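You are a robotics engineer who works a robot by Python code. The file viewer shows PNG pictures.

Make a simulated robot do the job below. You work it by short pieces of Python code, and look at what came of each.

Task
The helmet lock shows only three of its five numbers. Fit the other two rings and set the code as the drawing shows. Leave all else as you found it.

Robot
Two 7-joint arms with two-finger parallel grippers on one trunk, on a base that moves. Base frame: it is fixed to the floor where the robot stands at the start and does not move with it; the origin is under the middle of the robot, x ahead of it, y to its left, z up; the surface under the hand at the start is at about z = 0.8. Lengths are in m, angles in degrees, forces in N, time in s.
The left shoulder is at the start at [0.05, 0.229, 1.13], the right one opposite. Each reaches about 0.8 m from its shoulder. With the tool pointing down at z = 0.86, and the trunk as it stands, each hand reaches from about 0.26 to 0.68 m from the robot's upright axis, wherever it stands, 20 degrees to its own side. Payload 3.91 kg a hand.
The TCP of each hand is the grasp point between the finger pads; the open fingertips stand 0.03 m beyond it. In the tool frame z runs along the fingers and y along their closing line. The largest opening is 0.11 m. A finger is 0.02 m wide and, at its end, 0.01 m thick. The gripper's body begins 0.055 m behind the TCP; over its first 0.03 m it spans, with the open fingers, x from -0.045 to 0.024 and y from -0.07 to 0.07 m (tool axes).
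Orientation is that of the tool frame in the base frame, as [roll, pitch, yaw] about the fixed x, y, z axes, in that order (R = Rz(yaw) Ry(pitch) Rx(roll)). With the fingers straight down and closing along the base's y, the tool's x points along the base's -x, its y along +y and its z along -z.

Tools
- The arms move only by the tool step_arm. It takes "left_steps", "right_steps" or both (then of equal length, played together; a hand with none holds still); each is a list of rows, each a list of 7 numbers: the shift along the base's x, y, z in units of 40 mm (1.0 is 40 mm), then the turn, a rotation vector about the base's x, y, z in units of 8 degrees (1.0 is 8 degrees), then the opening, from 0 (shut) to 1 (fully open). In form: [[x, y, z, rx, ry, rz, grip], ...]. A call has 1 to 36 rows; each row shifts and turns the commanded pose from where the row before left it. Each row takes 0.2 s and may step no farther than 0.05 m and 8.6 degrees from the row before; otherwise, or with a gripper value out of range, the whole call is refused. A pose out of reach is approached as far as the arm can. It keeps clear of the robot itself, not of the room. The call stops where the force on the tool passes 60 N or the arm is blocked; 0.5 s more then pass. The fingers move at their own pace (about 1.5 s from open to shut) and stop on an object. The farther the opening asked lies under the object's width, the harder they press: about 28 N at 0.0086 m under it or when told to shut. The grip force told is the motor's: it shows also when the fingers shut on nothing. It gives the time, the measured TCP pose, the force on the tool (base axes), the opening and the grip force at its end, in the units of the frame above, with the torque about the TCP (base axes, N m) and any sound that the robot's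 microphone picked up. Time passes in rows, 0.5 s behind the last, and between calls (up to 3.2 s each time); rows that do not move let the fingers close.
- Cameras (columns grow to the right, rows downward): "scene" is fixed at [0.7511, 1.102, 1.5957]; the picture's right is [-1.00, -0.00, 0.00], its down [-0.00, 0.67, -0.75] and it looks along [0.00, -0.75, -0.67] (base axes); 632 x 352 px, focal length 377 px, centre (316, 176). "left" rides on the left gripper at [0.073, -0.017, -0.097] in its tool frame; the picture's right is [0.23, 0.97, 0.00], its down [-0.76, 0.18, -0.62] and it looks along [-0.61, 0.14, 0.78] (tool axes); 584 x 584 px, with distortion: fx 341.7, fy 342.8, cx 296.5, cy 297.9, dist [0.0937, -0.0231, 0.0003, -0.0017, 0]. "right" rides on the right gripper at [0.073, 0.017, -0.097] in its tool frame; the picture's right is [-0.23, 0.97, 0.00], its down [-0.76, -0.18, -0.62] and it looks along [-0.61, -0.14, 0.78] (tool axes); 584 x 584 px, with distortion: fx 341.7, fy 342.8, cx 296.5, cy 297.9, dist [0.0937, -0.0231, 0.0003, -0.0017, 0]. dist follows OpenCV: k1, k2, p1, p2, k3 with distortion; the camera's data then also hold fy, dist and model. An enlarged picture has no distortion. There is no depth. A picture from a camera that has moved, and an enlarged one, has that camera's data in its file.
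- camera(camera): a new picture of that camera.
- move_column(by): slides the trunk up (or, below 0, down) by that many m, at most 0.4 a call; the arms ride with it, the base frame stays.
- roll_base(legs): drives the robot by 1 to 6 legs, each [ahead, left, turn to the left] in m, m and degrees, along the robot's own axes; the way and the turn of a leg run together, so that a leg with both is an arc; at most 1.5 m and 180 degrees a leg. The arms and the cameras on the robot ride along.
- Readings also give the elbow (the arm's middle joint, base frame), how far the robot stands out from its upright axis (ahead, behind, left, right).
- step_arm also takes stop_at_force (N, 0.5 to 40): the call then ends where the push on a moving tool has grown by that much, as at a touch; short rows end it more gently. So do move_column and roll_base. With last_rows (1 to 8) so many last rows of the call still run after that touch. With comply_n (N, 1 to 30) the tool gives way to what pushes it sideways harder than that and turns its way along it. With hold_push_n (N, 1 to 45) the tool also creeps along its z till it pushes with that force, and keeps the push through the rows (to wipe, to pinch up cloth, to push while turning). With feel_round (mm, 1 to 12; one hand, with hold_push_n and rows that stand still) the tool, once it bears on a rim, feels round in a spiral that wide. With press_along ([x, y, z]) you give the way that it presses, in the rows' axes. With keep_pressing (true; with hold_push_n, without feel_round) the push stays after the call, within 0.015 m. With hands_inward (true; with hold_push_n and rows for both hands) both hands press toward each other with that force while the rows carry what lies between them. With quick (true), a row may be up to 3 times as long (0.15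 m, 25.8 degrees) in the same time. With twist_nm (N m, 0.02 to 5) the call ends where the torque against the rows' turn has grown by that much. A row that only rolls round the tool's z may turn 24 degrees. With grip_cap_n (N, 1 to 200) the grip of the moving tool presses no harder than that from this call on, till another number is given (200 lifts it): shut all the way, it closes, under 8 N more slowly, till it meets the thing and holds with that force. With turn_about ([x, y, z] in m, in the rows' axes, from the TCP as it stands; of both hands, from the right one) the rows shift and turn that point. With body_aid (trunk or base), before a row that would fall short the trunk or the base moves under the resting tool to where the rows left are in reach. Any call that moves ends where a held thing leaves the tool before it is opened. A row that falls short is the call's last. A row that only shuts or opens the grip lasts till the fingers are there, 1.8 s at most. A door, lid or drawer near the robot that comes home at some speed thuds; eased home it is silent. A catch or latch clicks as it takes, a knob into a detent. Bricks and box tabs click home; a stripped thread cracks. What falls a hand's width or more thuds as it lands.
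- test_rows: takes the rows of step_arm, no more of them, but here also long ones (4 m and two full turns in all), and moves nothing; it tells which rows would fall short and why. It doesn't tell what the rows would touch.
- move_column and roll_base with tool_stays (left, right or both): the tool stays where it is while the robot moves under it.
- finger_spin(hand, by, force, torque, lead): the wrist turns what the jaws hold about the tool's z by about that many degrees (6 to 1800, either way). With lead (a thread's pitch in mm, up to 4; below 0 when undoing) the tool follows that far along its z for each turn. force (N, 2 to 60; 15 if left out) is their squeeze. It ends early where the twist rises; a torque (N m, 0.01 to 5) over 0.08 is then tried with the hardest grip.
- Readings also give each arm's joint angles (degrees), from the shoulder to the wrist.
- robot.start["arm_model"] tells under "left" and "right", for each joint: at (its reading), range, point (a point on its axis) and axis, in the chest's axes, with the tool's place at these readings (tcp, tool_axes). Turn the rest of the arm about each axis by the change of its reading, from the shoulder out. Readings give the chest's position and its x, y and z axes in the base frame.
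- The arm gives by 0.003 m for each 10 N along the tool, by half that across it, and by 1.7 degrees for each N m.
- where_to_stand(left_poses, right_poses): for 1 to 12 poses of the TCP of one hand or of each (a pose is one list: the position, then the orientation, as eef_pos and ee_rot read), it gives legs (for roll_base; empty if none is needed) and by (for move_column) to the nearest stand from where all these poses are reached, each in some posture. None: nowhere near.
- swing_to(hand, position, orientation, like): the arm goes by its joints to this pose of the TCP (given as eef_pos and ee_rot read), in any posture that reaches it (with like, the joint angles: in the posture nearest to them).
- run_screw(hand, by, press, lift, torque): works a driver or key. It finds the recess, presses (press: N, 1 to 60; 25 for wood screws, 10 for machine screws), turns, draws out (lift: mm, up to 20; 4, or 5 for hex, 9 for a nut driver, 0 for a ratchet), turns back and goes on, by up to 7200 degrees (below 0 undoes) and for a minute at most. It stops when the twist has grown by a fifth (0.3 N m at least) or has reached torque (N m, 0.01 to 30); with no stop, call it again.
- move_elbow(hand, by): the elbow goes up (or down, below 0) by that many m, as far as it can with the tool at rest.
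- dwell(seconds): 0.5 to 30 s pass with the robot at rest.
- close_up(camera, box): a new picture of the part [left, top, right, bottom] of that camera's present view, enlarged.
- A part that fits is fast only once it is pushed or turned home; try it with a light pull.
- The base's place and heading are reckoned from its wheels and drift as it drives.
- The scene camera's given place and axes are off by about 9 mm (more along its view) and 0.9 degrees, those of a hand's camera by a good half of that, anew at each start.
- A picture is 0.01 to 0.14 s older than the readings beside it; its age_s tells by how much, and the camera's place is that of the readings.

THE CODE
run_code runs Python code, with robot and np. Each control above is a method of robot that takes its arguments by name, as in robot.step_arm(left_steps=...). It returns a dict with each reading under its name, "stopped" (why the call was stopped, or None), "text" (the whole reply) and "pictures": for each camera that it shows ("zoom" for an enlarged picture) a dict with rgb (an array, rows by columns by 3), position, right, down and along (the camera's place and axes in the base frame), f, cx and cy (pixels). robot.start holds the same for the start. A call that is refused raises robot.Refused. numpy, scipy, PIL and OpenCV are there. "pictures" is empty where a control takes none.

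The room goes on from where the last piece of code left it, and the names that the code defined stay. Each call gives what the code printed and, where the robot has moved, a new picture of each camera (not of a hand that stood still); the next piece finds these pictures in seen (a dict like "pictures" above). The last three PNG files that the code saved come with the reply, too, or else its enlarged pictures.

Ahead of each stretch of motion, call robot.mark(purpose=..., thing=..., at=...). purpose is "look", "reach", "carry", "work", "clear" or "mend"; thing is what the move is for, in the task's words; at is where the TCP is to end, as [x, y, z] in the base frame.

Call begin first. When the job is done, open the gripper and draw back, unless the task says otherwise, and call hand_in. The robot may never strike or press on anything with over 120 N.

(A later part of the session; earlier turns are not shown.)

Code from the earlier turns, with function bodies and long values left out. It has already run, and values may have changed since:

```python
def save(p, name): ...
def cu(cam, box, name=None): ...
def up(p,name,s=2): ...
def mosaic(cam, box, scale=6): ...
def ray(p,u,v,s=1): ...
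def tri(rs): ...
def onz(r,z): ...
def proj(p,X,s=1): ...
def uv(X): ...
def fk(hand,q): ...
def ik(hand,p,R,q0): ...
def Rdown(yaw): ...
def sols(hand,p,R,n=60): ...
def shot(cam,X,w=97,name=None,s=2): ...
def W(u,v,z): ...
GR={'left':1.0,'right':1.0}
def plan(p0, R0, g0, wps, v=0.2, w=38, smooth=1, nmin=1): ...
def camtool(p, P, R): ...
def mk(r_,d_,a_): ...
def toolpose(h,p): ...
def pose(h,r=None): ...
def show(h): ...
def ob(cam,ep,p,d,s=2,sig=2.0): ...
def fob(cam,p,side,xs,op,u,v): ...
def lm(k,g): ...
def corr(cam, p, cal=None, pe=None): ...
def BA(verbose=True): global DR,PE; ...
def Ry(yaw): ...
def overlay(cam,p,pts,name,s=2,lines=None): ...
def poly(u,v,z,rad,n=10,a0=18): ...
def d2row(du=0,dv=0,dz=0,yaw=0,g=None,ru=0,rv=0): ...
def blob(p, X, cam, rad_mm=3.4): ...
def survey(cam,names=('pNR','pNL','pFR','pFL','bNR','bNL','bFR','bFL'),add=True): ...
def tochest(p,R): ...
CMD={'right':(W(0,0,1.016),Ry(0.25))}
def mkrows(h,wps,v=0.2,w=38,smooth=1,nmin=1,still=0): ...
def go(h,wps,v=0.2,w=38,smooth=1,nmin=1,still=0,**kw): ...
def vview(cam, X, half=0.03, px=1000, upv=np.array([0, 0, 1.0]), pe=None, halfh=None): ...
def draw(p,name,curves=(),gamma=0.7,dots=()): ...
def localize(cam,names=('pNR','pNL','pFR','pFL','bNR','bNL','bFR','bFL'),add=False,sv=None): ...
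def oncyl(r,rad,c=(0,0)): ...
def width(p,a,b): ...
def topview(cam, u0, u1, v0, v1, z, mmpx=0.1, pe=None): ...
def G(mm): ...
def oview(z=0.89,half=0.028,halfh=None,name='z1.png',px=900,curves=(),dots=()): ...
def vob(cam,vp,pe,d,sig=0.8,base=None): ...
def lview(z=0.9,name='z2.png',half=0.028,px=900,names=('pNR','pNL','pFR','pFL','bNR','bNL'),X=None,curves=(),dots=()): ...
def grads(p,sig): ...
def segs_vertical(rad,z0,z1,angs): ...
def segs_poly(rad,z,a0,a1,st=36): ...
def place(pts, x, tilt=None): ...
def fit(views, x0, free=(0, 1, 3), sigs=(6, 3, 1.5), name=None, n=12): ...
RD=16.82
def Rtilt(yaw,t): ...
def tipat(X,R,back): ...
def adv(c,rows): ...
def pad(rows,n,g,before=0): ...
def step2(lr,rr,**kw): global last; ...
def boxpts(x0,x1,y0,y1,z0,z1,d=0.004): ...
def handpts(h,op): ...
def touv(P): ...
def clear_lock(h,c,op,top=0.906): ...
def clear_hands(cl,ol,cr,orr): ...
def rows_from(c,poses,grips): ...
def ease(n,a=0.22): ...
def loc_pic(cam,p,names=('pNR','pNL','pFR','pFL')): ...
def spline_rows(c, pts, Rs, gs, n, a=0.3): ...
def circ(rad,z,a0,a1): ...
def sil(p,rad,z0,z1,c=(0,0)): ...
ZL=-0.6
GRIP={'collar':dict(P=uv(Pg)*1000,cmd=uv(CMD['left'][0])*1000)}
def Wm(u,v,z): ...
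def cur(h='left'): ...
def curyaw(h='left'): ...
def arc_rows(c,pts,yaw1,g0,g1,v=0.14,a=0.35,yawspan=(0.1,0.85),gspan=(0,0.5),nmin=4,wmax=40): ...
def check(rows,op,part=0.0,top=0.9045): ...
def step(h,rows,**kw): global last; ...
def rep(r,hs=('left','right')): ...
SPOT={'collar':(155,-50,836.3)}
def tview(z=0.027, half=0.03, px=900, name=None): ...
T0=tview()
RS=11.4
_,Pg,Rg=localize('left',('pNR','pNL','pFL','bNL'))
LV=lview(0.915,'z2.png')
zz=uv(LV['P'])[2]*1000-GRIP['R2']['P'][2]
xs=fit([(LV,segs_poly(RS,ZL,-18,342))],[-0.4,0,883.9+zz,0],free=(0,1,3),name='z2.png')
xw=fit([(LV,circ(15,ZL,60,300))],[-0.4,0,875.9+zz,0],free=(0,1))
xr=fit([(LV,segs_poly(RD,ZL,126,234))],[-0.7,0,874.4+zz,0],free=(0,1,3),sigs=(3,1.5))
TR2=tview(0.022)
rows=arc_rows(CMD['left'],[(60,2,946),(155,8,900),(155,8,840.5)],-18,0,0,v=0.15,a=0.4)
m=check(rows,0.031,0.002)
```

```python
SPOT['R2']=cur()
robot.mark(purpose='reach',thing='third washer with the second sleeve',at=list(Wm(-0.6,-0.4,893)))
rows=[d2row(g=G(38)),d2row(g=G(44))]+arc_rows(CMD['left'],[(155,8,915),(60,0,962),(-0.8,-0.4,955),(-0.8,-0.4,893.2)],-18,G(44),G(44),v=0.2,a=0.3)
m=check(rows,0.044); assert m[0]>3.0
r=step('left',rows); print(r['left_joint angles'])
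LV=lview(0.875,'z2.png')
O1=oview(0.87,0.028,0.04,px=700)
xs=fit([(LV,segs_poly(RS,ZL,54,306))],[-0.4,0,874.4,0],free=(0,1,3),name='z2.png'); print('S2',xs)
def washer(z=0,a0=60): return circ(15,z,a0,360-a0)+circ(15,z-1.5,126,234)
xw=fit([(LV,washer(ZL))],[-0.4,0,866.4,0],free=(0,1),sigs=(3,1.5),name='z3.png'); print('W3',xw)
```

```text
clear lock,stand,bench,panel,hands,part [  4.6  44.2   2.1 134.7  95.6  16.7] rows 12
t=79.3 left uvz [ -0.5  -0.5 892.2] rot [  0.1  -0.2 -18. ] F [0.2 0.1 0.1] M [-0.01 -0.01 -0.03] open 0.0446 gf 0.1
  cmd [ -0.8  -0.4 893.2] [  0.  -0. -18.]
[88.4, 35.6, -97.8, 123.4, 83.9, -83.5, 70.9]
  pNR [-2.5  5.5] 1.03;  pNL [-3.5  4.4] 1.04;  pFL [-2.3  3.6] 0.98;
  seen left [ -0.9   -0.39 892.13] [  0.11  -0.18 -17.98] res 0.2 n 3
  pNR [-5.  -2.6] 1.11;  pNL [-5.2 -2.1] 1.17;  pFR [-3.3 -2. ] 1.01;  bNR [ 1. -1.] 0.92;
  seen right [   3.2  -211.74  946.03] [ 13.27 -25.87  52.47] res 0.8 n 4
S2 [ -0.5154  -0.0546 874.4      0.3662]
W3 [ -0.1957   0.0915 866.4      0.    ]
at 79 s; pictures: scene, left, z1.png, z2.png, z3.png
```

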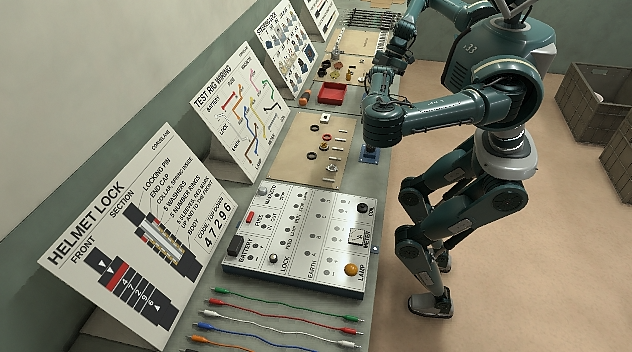

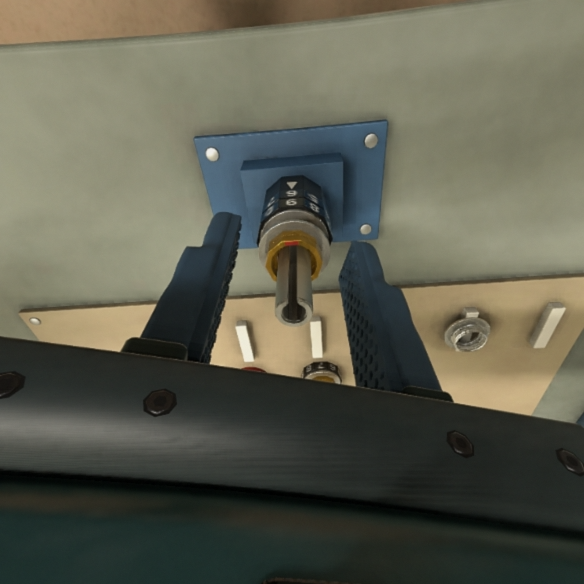

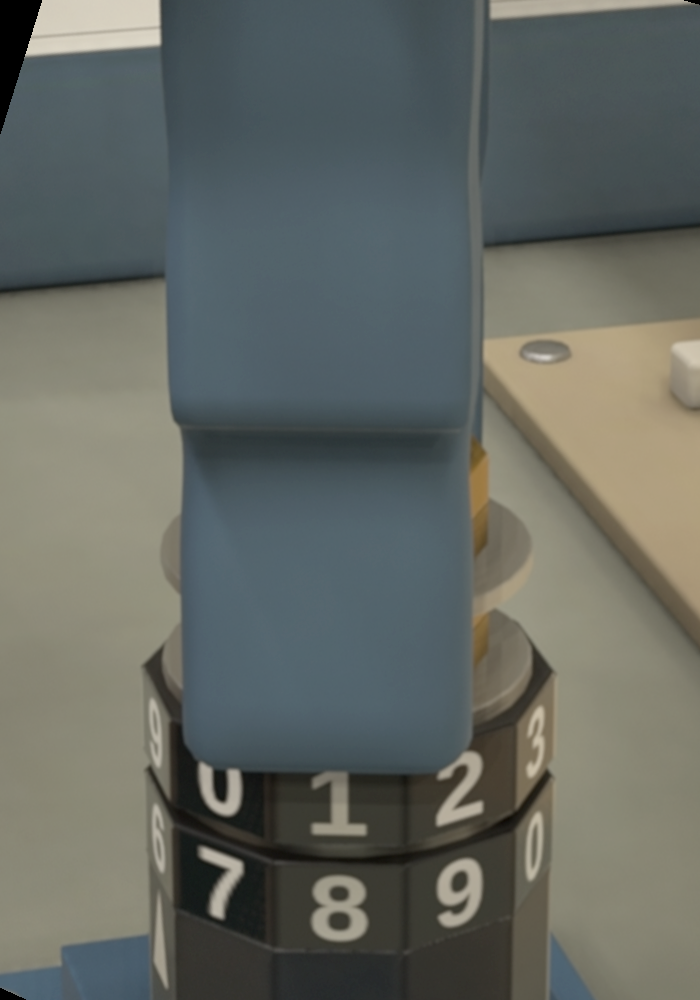

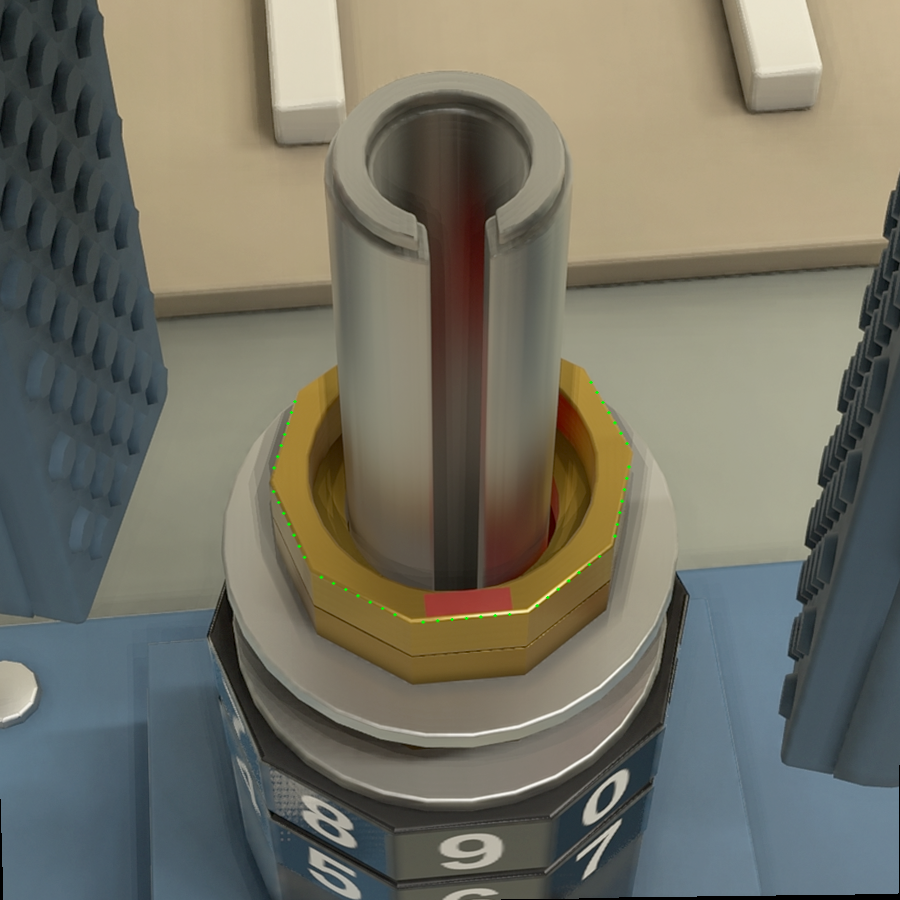

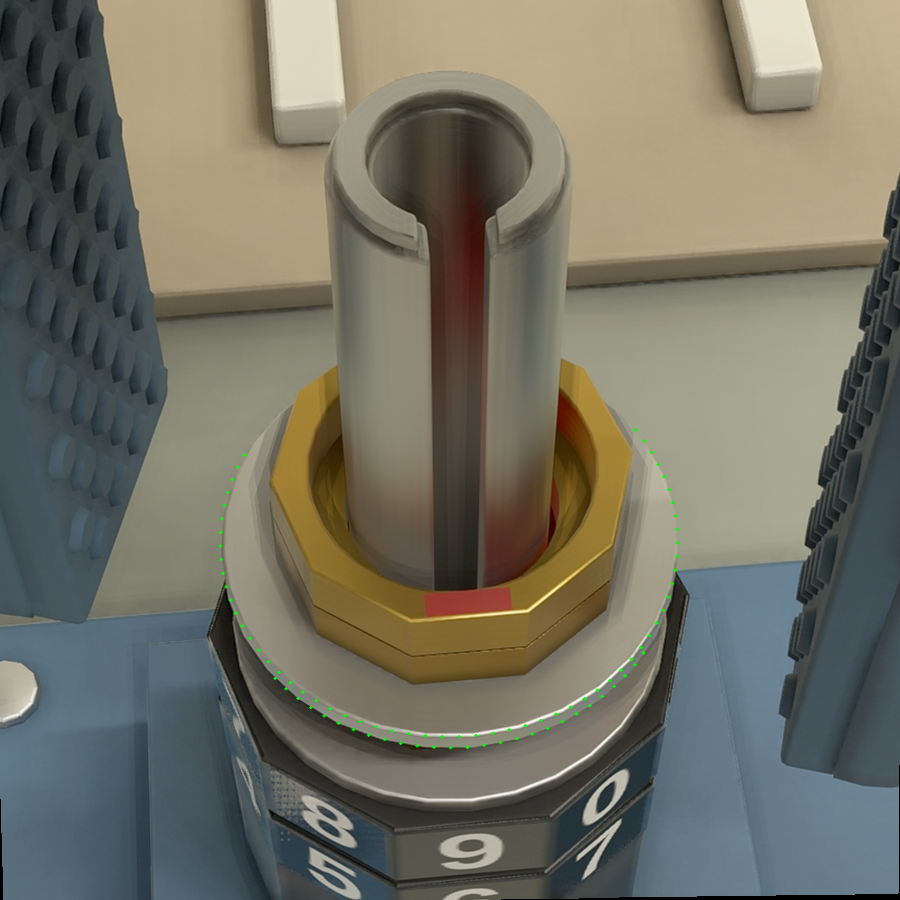

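```python
r=step('left',[d2row(0.35,0.3,0,g=G(33)),d2row(g=0),d2row(g=0),d2row(g=0),d2row(g=0)],grip_cap_n=16)
_,Pg,Rg=localize('left',('pNR','pNL','pFL','bNL'))
GRIP['W3']=dict(P=uv(Pg)*1000,cmd=cur())
robot.mark(purpose='carry',thing='third washer with the second sleeve',at=list(Wm(107,59.5,838)))
r=step('left',[d2row(dz=x,g=0) for x in (1.5,4,6,7,7,7,7,5,3,1.5)])
LV=lview(0.91,'z2.png')
O1=oview(0.885,0.028,0.045,px=700)
zz=uv(LV['P'])[2]*1000-GRIP['W3']['P'][2]; h=uv(LV['P'])*1000
xs=fit([(LV,segs_poly(RS,ZL,-18,342))],[h[0],h[1],874.4+zz,0],free=(0,1,3),name='z2.png'); print('S2',xs)
xw=fit([(LV,washer(ZL,108)+circ(15,ZL,40,60)+circ(15,ZL,280,320))],[h[0],h[1],866.4+zz,0],free=(0,1),sigs=(3,1.5)); print('W3',xw)
```

```text
t=81.3 left uvz [  1.3  -0.4 893. ] rot [  0.1  -0.2 -18. ] F [ 0.4 -0.4  0.2] M [ 0.02 -0.03 -0.04] open 0.0284 gf 16.4
  cmd [ -0.45  -0.1  893.2 ] [  0.  -0. -18.]
  pNR [10.1  3.7] 1.05;  pNL [10.6  4.9] 1.05;  pFL [8.7 4.4] 0.98;
  seen left [  0.67  -0.29 892.45] [  0.07  -0.18 -17.99] res 0.2 n 3
t=83.8 left uvz [  0.4  -0.  941. ] rot [  0.1  -0.2 -18. ] F [-0.2 -0.8 -0.7] M [0.03 0.01 0.01] open 0.0284 gf 16.5
  cmd [ -0.45  -0.1  942.2 ] [  0.  -0. -18.]
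  pNR [-0.3 -3.2] 1.06;  pNL [ 2.2 -4.2] 1.06;  pFR [-0.  -1.5] 0.98;  pFL [ 2.2 -2.2] 0.99;  bNR [-1.3  0.7] 1.03;  bNL [ 6.2 -2.4] 1.08;
  seen left [  0.3    0.01 941.31] [  0.05  -0.2  -18.01] res 0.3 n 6
  pNR [-5.7 -2.6] 1.11;  pNL [-5.5 -2.3] 1.15;  pFR [-3.7 -2.1] 1.01;  bNR [ 0.6 -0.9] 0.93;
  seen right [   3.09 -211.71  945.96] [ 13.27 -25.85  52.46] res 0.7 n 4
S2 [  0.0819   0.4276 923.2567   0.276 ]
W3 [  0.4666   0.0486 915.2567   0.    ]
at 84 s; pictures: scene, left, z1.png, z2.png
```

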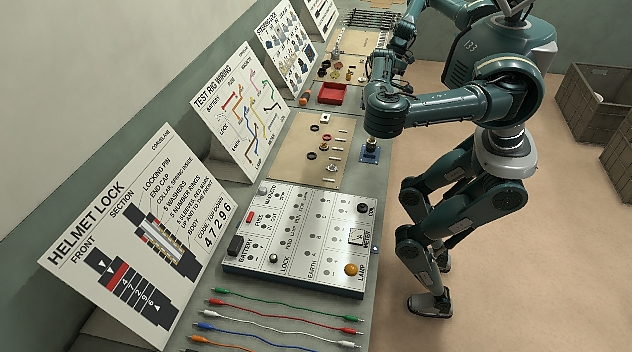

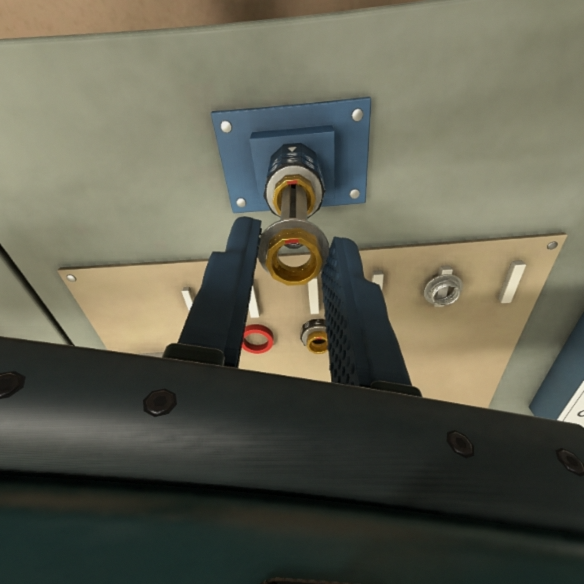

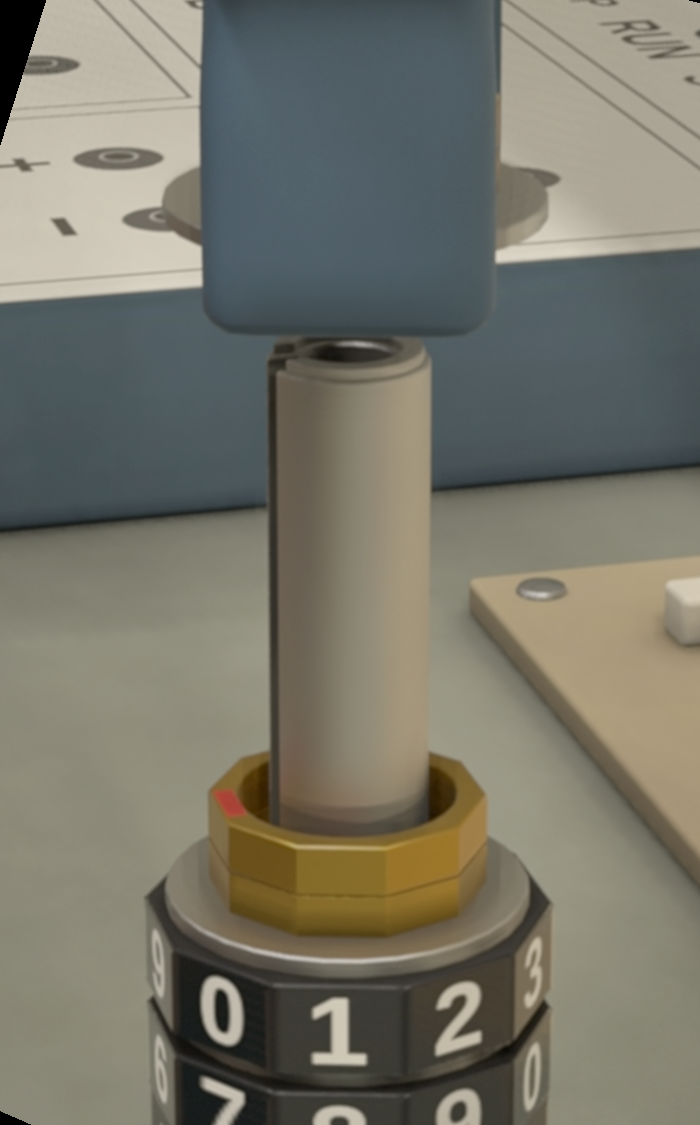

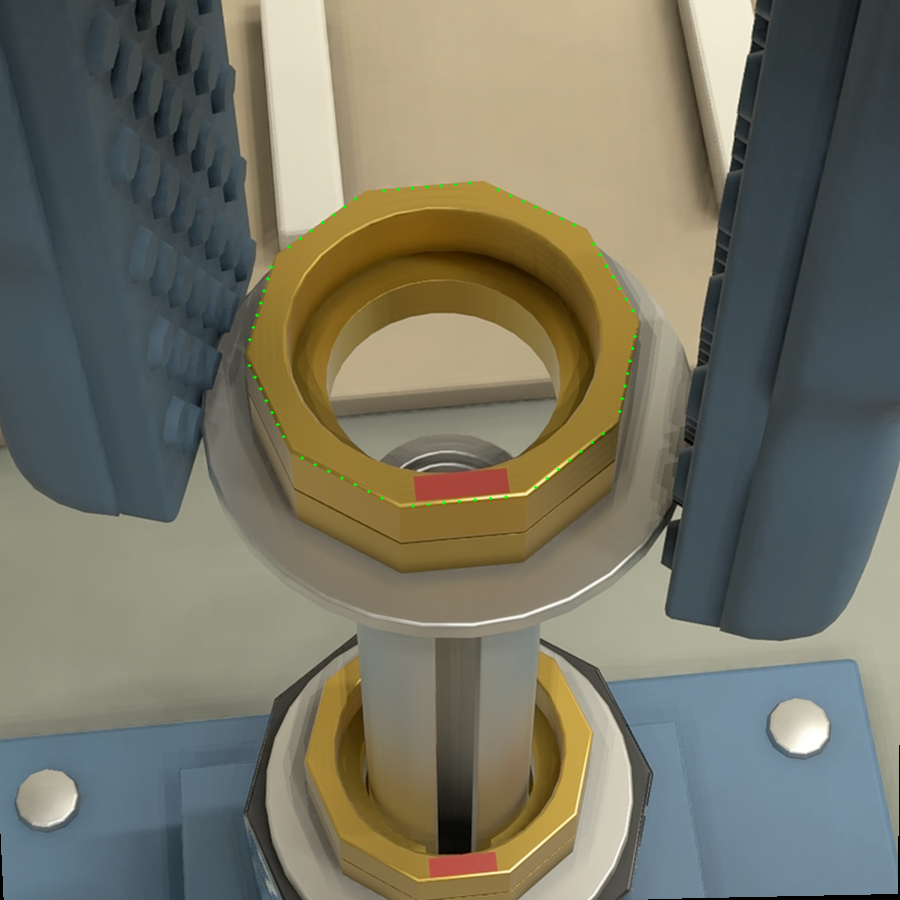

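```python
TW3=tview(0.025)
rows=arc_rows(CMD['left'],[(50,28,946),(106.8,59.3,900),(106.8,59.3,841.3)],-18,0,0,v=0.14,a=0.4)
m=check(rows,0.029,0.0); assert m[0]>3.5
r=step('left',rows)
r=step('left',[d2row(dz=-1.0,g=0)]*7,stop_at_force=2.0)
T1=tview(0.025,name='z1.png')
for T in (TW3,T1):
    print(fit([(T,segs_poly(RS,0,-18,342))],[0,0,881.3,0],free=(0,1,3)),fit([(T,washer(0,108)+circ(15,0,40,60)+circ(15,0,280,320))],[0,0,873.3,0],free=(0,1),sigs=(3,1.5)))
```

```text
clear lock,stand,bench,panel,hands,part [ 7.9 66.8  6.3 89.6 97.9  8.5] rows 11
t=86.3 left uvz [107.4  58.6 839.7] rot [  0.1  -0.2 -18. ] F [0.2 1.  0.3] M [ 0.   -0.01 -0.03] open 0.0284 gf 16.2
  cmd [106.8  59.3 841.3] [  0.  -0. -18.]
t=87.4 left uvz [107.3  58.7 839.5] rot [  0.1  -0.2 -18. ] F [ 0.3 -0.  -0.5] M [ 0.02 -0.01 -0.01] open 0.0284 gf 16.5
  !! ["stopped in row 3 (left hand): the force on the tool changed by as much as was asked; the commanded pose now lies on the row's line, as far along as the tool got"]
  cmd [106.8   59.3  839.56] [  0.  -0. -18.]
[ -0.2486   0.409  881.3      0.2325] [  0.1119   0.023  873.3      0.    ]
[ -0.0838   0.3318 881.3      1.4749] [  0.1229  -0.02   873.3      0.    ]
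at 87 s; pictures: scene, left, z1.png
```

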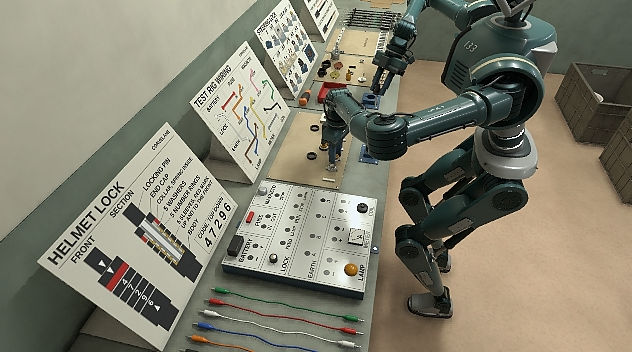

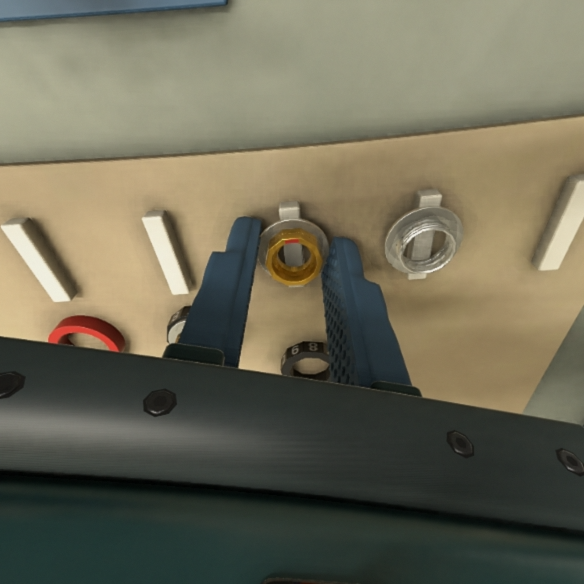

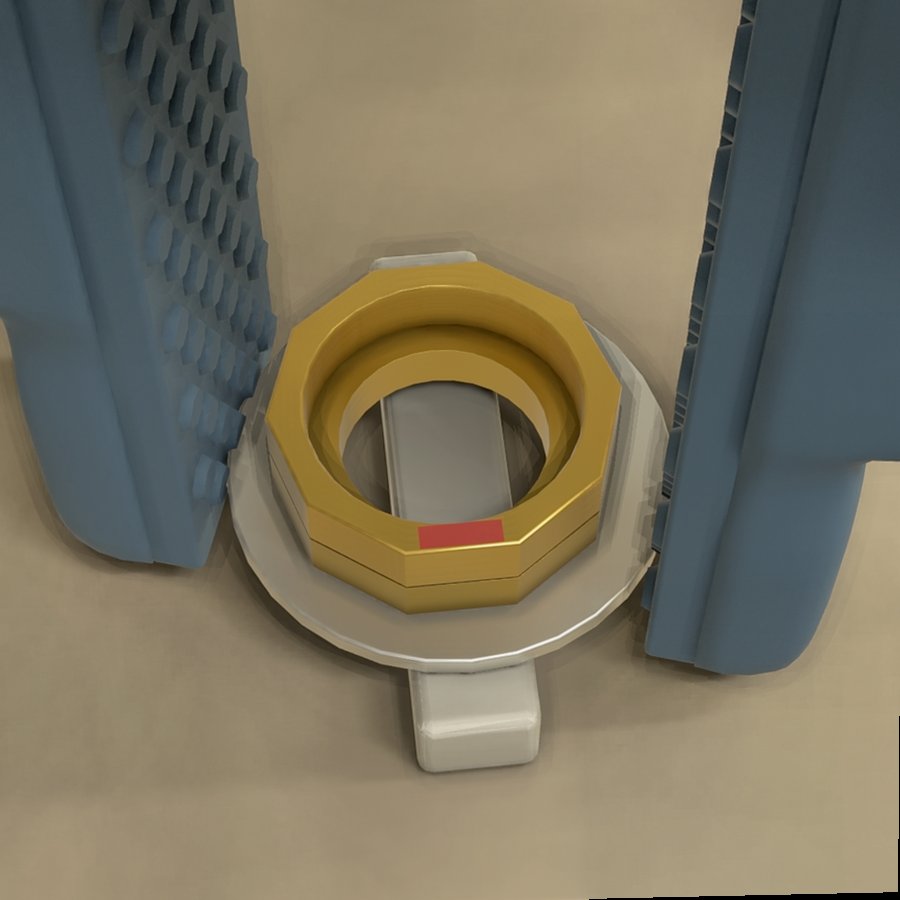

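```python
def barsegs(): 
    return [((-19,-3.3,0),(-19,3.3,0)),((19,-3.3,0),(19,3.3,0)),((-19,-3.3,-6),(-19,3.3,-6))]+[((a,s*4,0),(b,s*4,0)) for s in(-1,1) for a,b in((-18.5,-16.5),(-2,6))]
for T,nm in ((T0,'z1.png'),(T1,'z2.png')):
    print(fit([(T,barsegs())],[0.5,0.4,872,0],free=(0,1,2),sigs=(4,2,1.5),name=nm))
show('left')
```

```text
[  0.7578   0.8912 871.8801   0.    ]
[ -0.2041   0.2436 873.5695   0.    ]
left now uvz [107.93  59.89 839.62] rot [  0.07  -0.32 -17.95]
at 87 s; pictures: z1.png, z2.png
```

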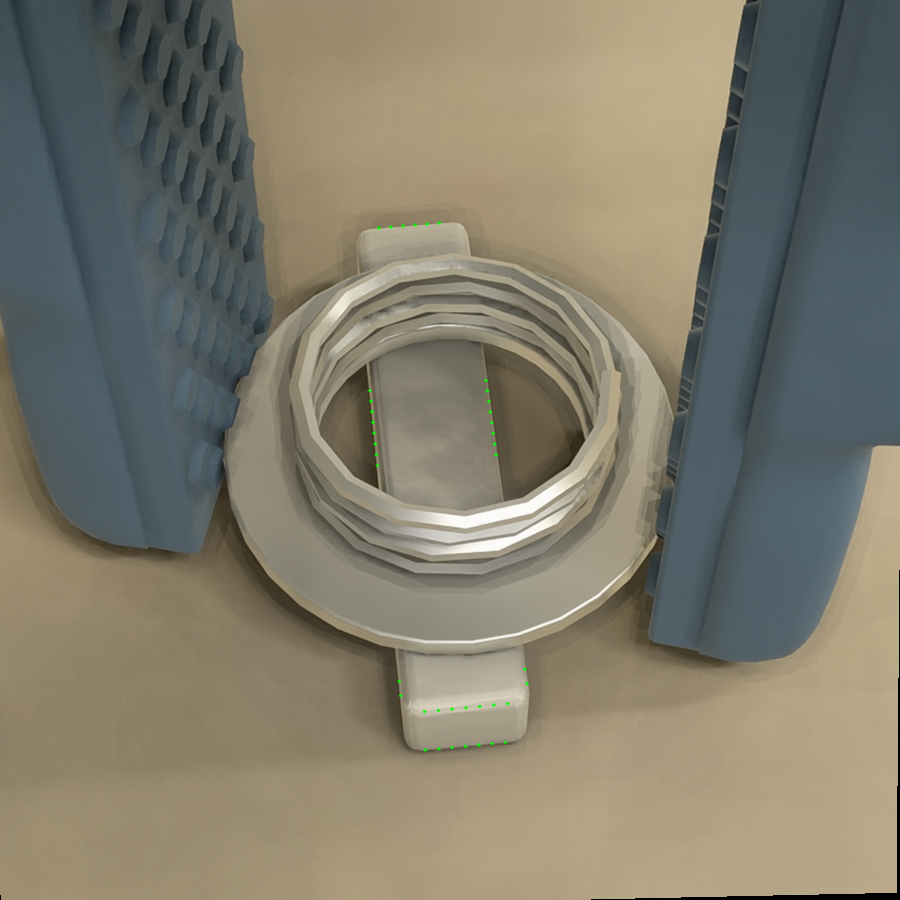

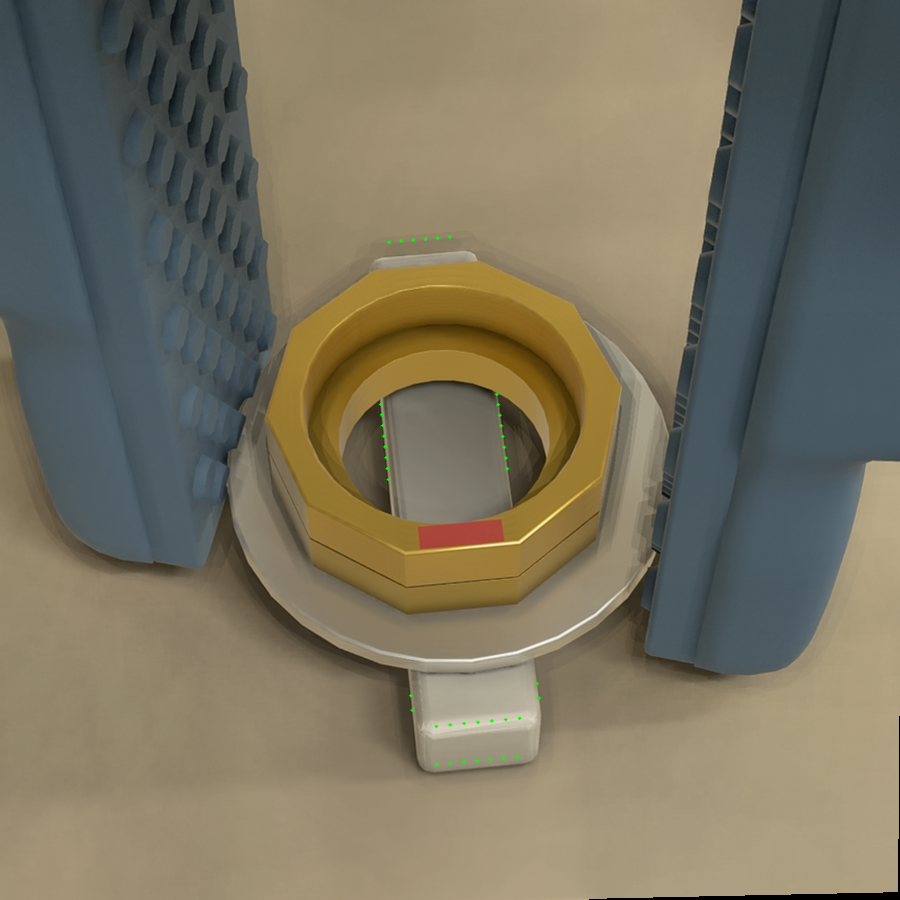

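```python
for st in ([0.3,0.3,870.5,0],[-0.5,0.3,871.5,0],[1.0,0.3,869.5,0]):
    print(fit([(T1,barsegs())],st,free=(0,1,2),sigs=(2.5,1.5),name='z2.png'))
```

```text
[  1.1862   0.1026 868.5151   0.    ]
[ -0.3402   0.1671 872.0164   0.    ]
[  0.248    0.1307 871.2575   0.    ]
at 87 s; pictures: z2.png
```

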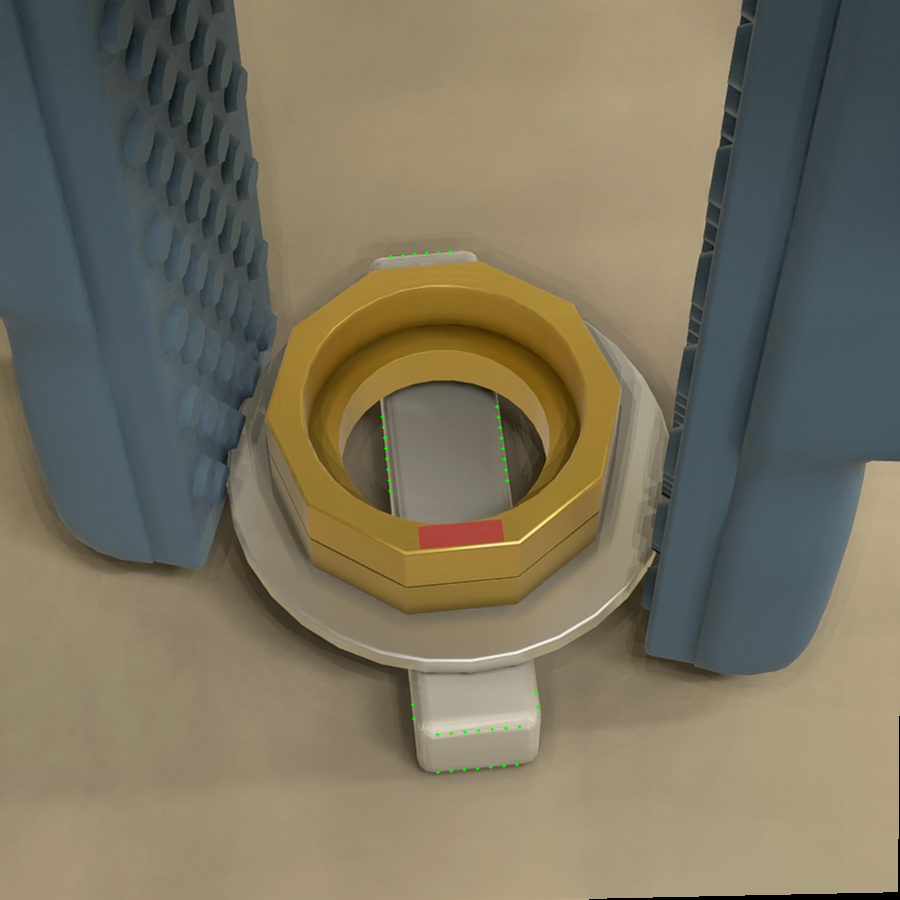

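```python
SPOT['W3']=cur()-[0,0,0.3]
robot.mark(purpose='reach',thing='loose number ring for the third place',at=list(Wm(209.5,-95.2,837.3)))
rows=[d2row(dz=-0.3,g=GR['left']),d2row(g=G(36)),d2row(g=G(44))]
rows+=arc_rows(adv(CMD['left'],rows),[(106.8,59.3,885),(160,-20,890),(209.3,-95.3,885),(209.3,-95.3,837.8)],-38.6,G(44),G(44),v=0.2,a=0.3,yawspan=(0.2,0.8))
m=check(rows,0.044); assert m[0]>3.0
c=CMD['left']
for w in rows: c=adv(c,[w]); print(np.round(uv(c[0])*1000),end=' ')
```

```text
clear lock,stand,bench,panel,hands,part [ 29.3  63.8   2.8  88.6 132.6  88.2] rows 12
[107.  59. 839.] [107.  59. 839.] [107.  59. 839.] [107.  59. 847.] [107.  59. 869.] [125.  32. 886.] [148.  -1. 888.] [170. -35. 889.] [192. -69. 886.] [209. -95. 868.] [209. -95. 845.] [209. -95. 838.]
at 87 s; pictures: scene
```

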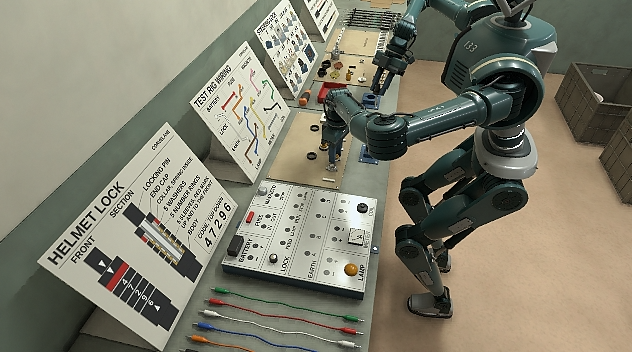

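```python
r=step('left',rows); print(r['left_joint angles'])
T1=tview(0.025)
RI=12.0
def ringtop(z=0): return segs_poly(RD,z,-18,342)
x=fit([(T1,segs_poly(RD,0,-90,90)+segs_poly(RD,-8,126,234))],[0,0,875.8,0],free=(0,1,3),name='z1.png',sigs=(8,4,1.5)); print(x)
x=fit([(T1,segs_poly(RD,0,-90,90)+segs_poly(RD,-8,126,234))],x,free=(0,1,2,3),name='z1.png',sigs=(2,1.5)); print(x)
```

```text
t=90.7 left uvz [209.7 -94.9 838.7] rot [  0.3  -0.  -38.4] F [0.4 0.1 0.1] M [ 0.03 -0.03  0.03] open 0.0445 gf 0.1
  cmd [209.3 -95.3 837.8] [  0.    0.  -38.6]
[82.1, 2.5, -97.0, 53.8, 87.7, -79.6, 14.1]
[ -1.6703   0.1608 875.8     -0.9442]
[ -0.7302   0.094  874.6     -0.7451]
at 91 s; pictures: scene, left, z1.png
```

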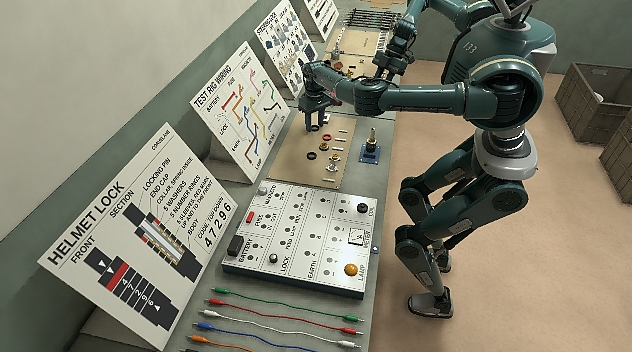

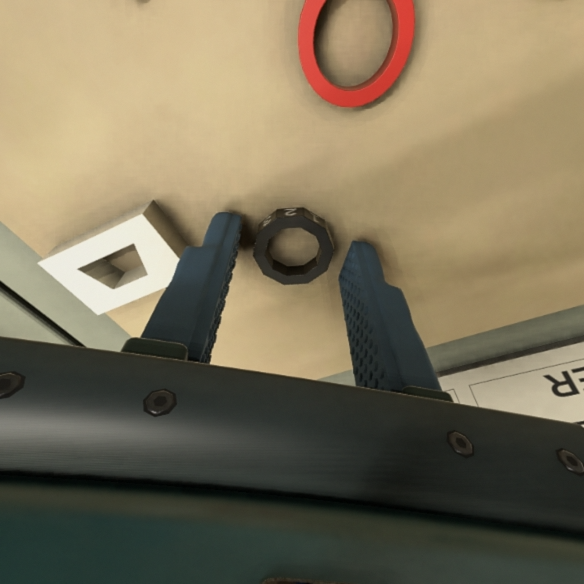

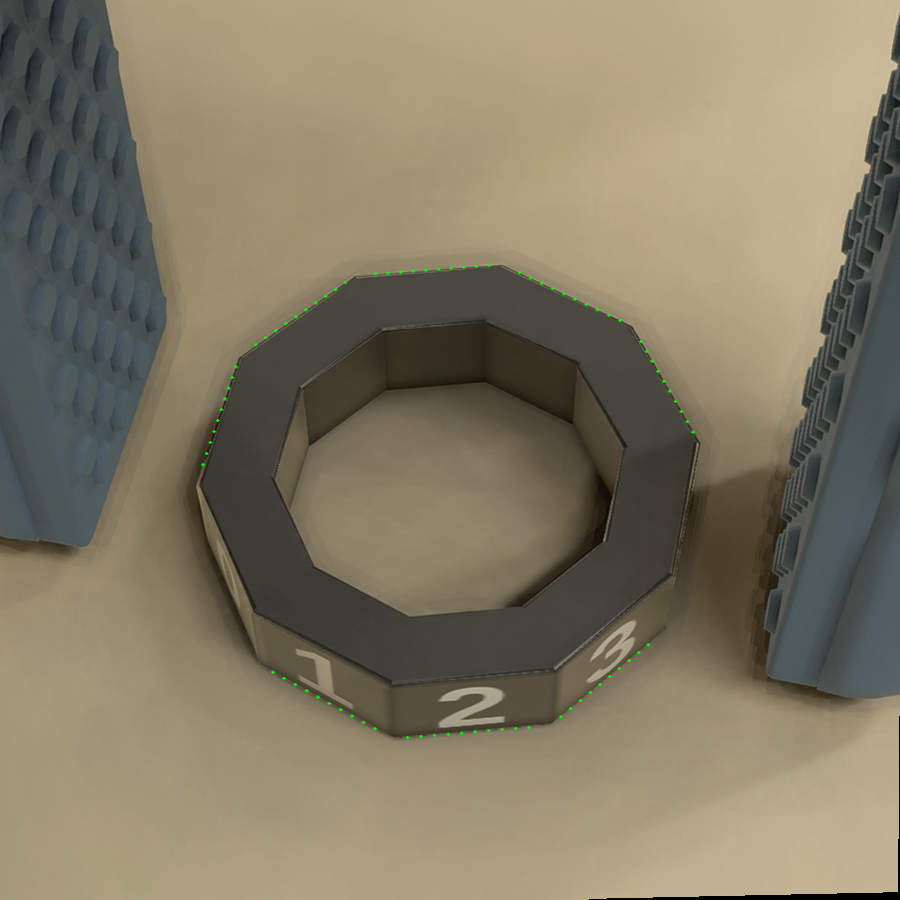

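```python
def hand2uv(du,dv):
    a=np.radians(curyaw()+18); return du*np.cos(a)-dv*np.sin(a),du*np.sin(a)+dv*np.cos(a)
du,dv=hand2uv(-0.8,0.1)
r=step('left',[d2row(du,dv,-1.3,-0.6,g=G(36)),d2row(g=0),d2row(g=0),d2row(g=0),d2row(g=0)],grip_cap_n=20)
T1=tview(0.025)
RINGS=segs_poly(RD,0,-54,54)+segs_poly(RD,0,126,234)+segs_poly(11.85,0,-18,342)
x=fit([(T1,RINGS)],[0,0,876.2,0],free=(0,1,2,3),name='z1.png',sigs=(5,3,1.5)); print(x)
```

```text
t=92.1 left uvz [210.  -94.9 836.2] rot [  0.3  -0.1 -39. ] F [-1.   0.3  0.7] M [-0.01 -0.02  0.02] open 0.0315 gf 16.2
  cmd [208.59 -94.92 836.5 ] [  0.    0.  -39.2]
[ -0.5206  -0.0542 876.4886   0.8635]
at 92 s; pictures: scene, left, z1.png
```

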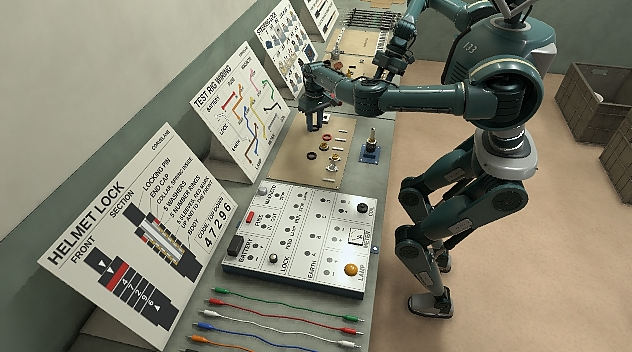

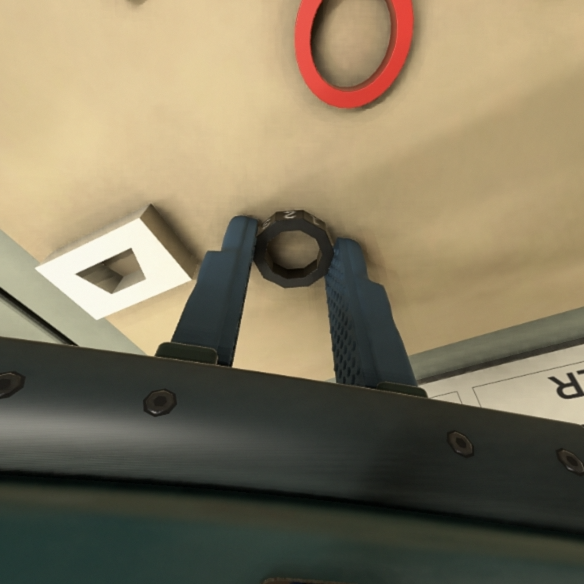

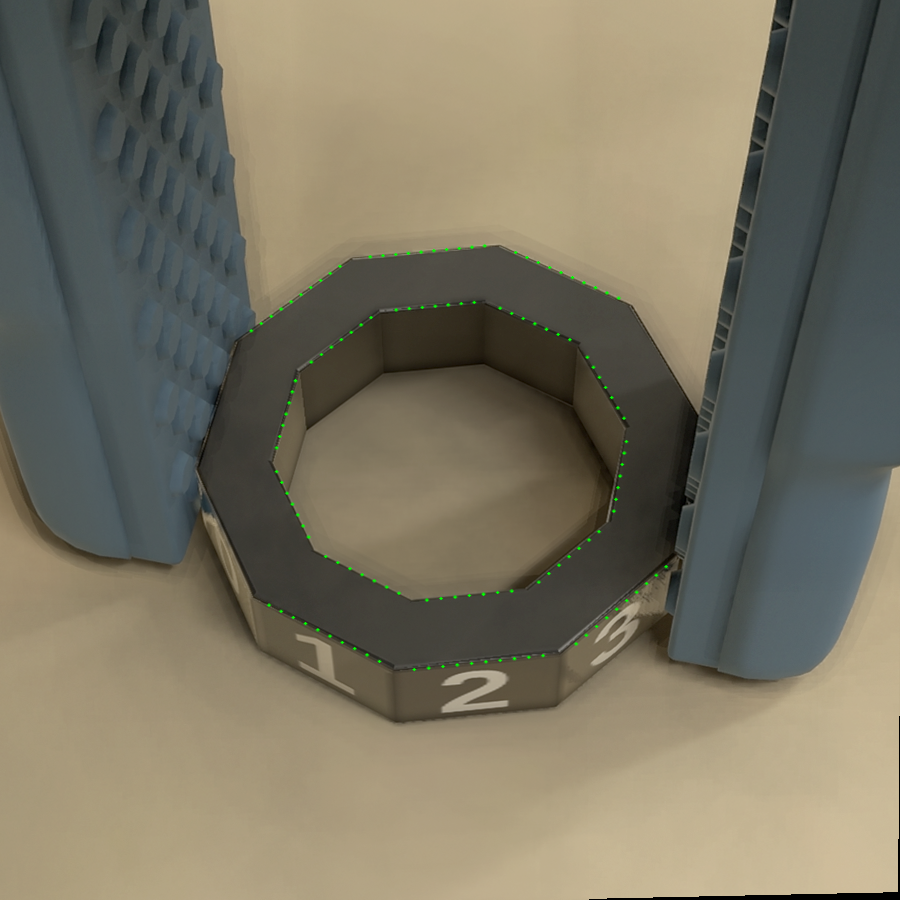

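```python
def trace(rows):
    c=CMD['left']; out=[]
    for w in rows: c=adv(c,[w]); out.append(np.round(uv(c[0])*1000).astype(int).tolist())
    print(out)
robot.mark(purpose='carry',thing='number ring 2',at=list(Wm(0,0,888.3)))
rows=arc_rows(CMD['left'],[(208.6,-95,900),(90,-40,965),(-0.5,-0.3,962),(-0.5,-0.3,948),(-0.5,-0.3,942)],-18,0,0,v=0.19,a=0.3)
rows+=[d2row(dz=-x,g=0) for x in (7,10,10,8,3.5)]
# blend: keep moving through the top of the tube
m=check(rows,0.0315,0.002); trace(rows)
```

```text
clear lock,stand,bench,panel,hands,part [  0.   54.5   6.6 174.2  92.2  22.7] rows 17
[[209, -95, 842], [209, -95, 857], [207, -94, 882], [185, -84, 909], [156, -71, 928], [126, -57, 944], [94, -42, 956], [61, -27, 963], [28, -13, 963], [5, -3, 959], [0, 0, 947], [0, 0, 942], [0, 0, 935], [0, 0, 925], [0, 0, 915], [0, 0, 907], [0, 0, 904]]
at 92 s; pictures: scene
```

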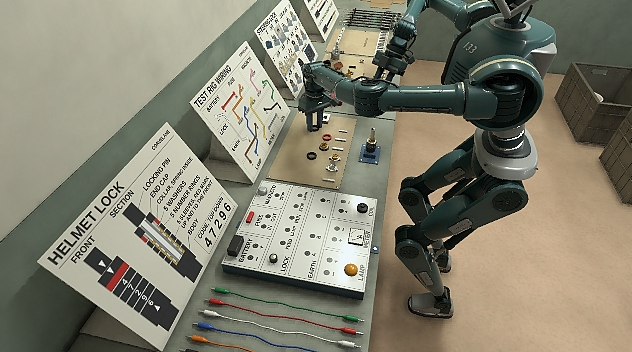

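```python
r=step('left',rows); print(r['left_joint angles'])
LV=lview(0.872,'z2.png')
O1=oview(0.868,0.028,0.035,px=800)
h=uv(LV['P'])*1000
xr=fit([(LV,segs_poly(RD,0,-54,-18)+segs_poly(RD,0,18,54)+segs_poly(RD,0,126,234)+segs_poly(11.85,0,54,306))],[h[0]-0.45,h[1],h[2]-23.8,0],free=(0,1,3),name='z2.png',sigs=(4,2,1.5)); print('ring L',xr)
def ringO(z=0): return segs_vertical(RD,z-7.5,z-0.5,(162,342))+segs_poly(RD,z,162,198)+segs_poly(RD,z,306,342)+segs_poly(RD,z-8,162,198)+segs_poly(RD,z-8,306,342)
xo=fit([(O1,ringO())],[h[0]-0.45,h[1],h[2]-23.2,0],free=(0,2),name='z1.png',sigs=(4,2,1.5)); print('ring O',xo)
x4=fit([(O1,ringO())],[-0.3,0,855.4,0],free=(0,2),sigs=(4,2,1.5)); print('ring4 O',x4)
```

```text
t=95.8 left uvz [  1.2  -0.3 903.4] rot [  0.2   0.1 -18. ] F [-0.6  0.1 -0.7] M [0.02 0.01 0.06] open 0.0315 gf 16.0
  cmd [ -0.5  -0.3 903.5] [  0.   0. -18.]
[88.3, 35.6, -95.8, 123.1, 85.0, -85.3, 70.4]
  pNR [ 1.2 -0.8] 1.04;  pNL [ 2.1 -0.8] 1.05;  pFL [1.8 0.3] 0.98;  bNR [-1.2  1. ] 1.03;
  seen left [  0.77  -0.47 903.55] [  0.25  -0.09 -18.04] res 0.2 n 4
  pNR [-5.4 -2.9] 1.12;  pNL [-5.5 -2.5] 1.15;  pFR [-3.5 -2.4] 1.01;  bNR [ 0.9 -1.4] 0.93;
  seen right [   3.14 -211.75  946.  ] [ 13.27 -25.86  52.47] res 0.7 n 4
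ring L [  0.5829  -0.364  879.7468   0.4725]
ring O [  0.7562  -0.4689 880.1528   0.    ]
ring4 O [ -0.169    0.     855.2169   0.    ]
at 96 s; pictures: scene, left, z2.png, z1.png
```

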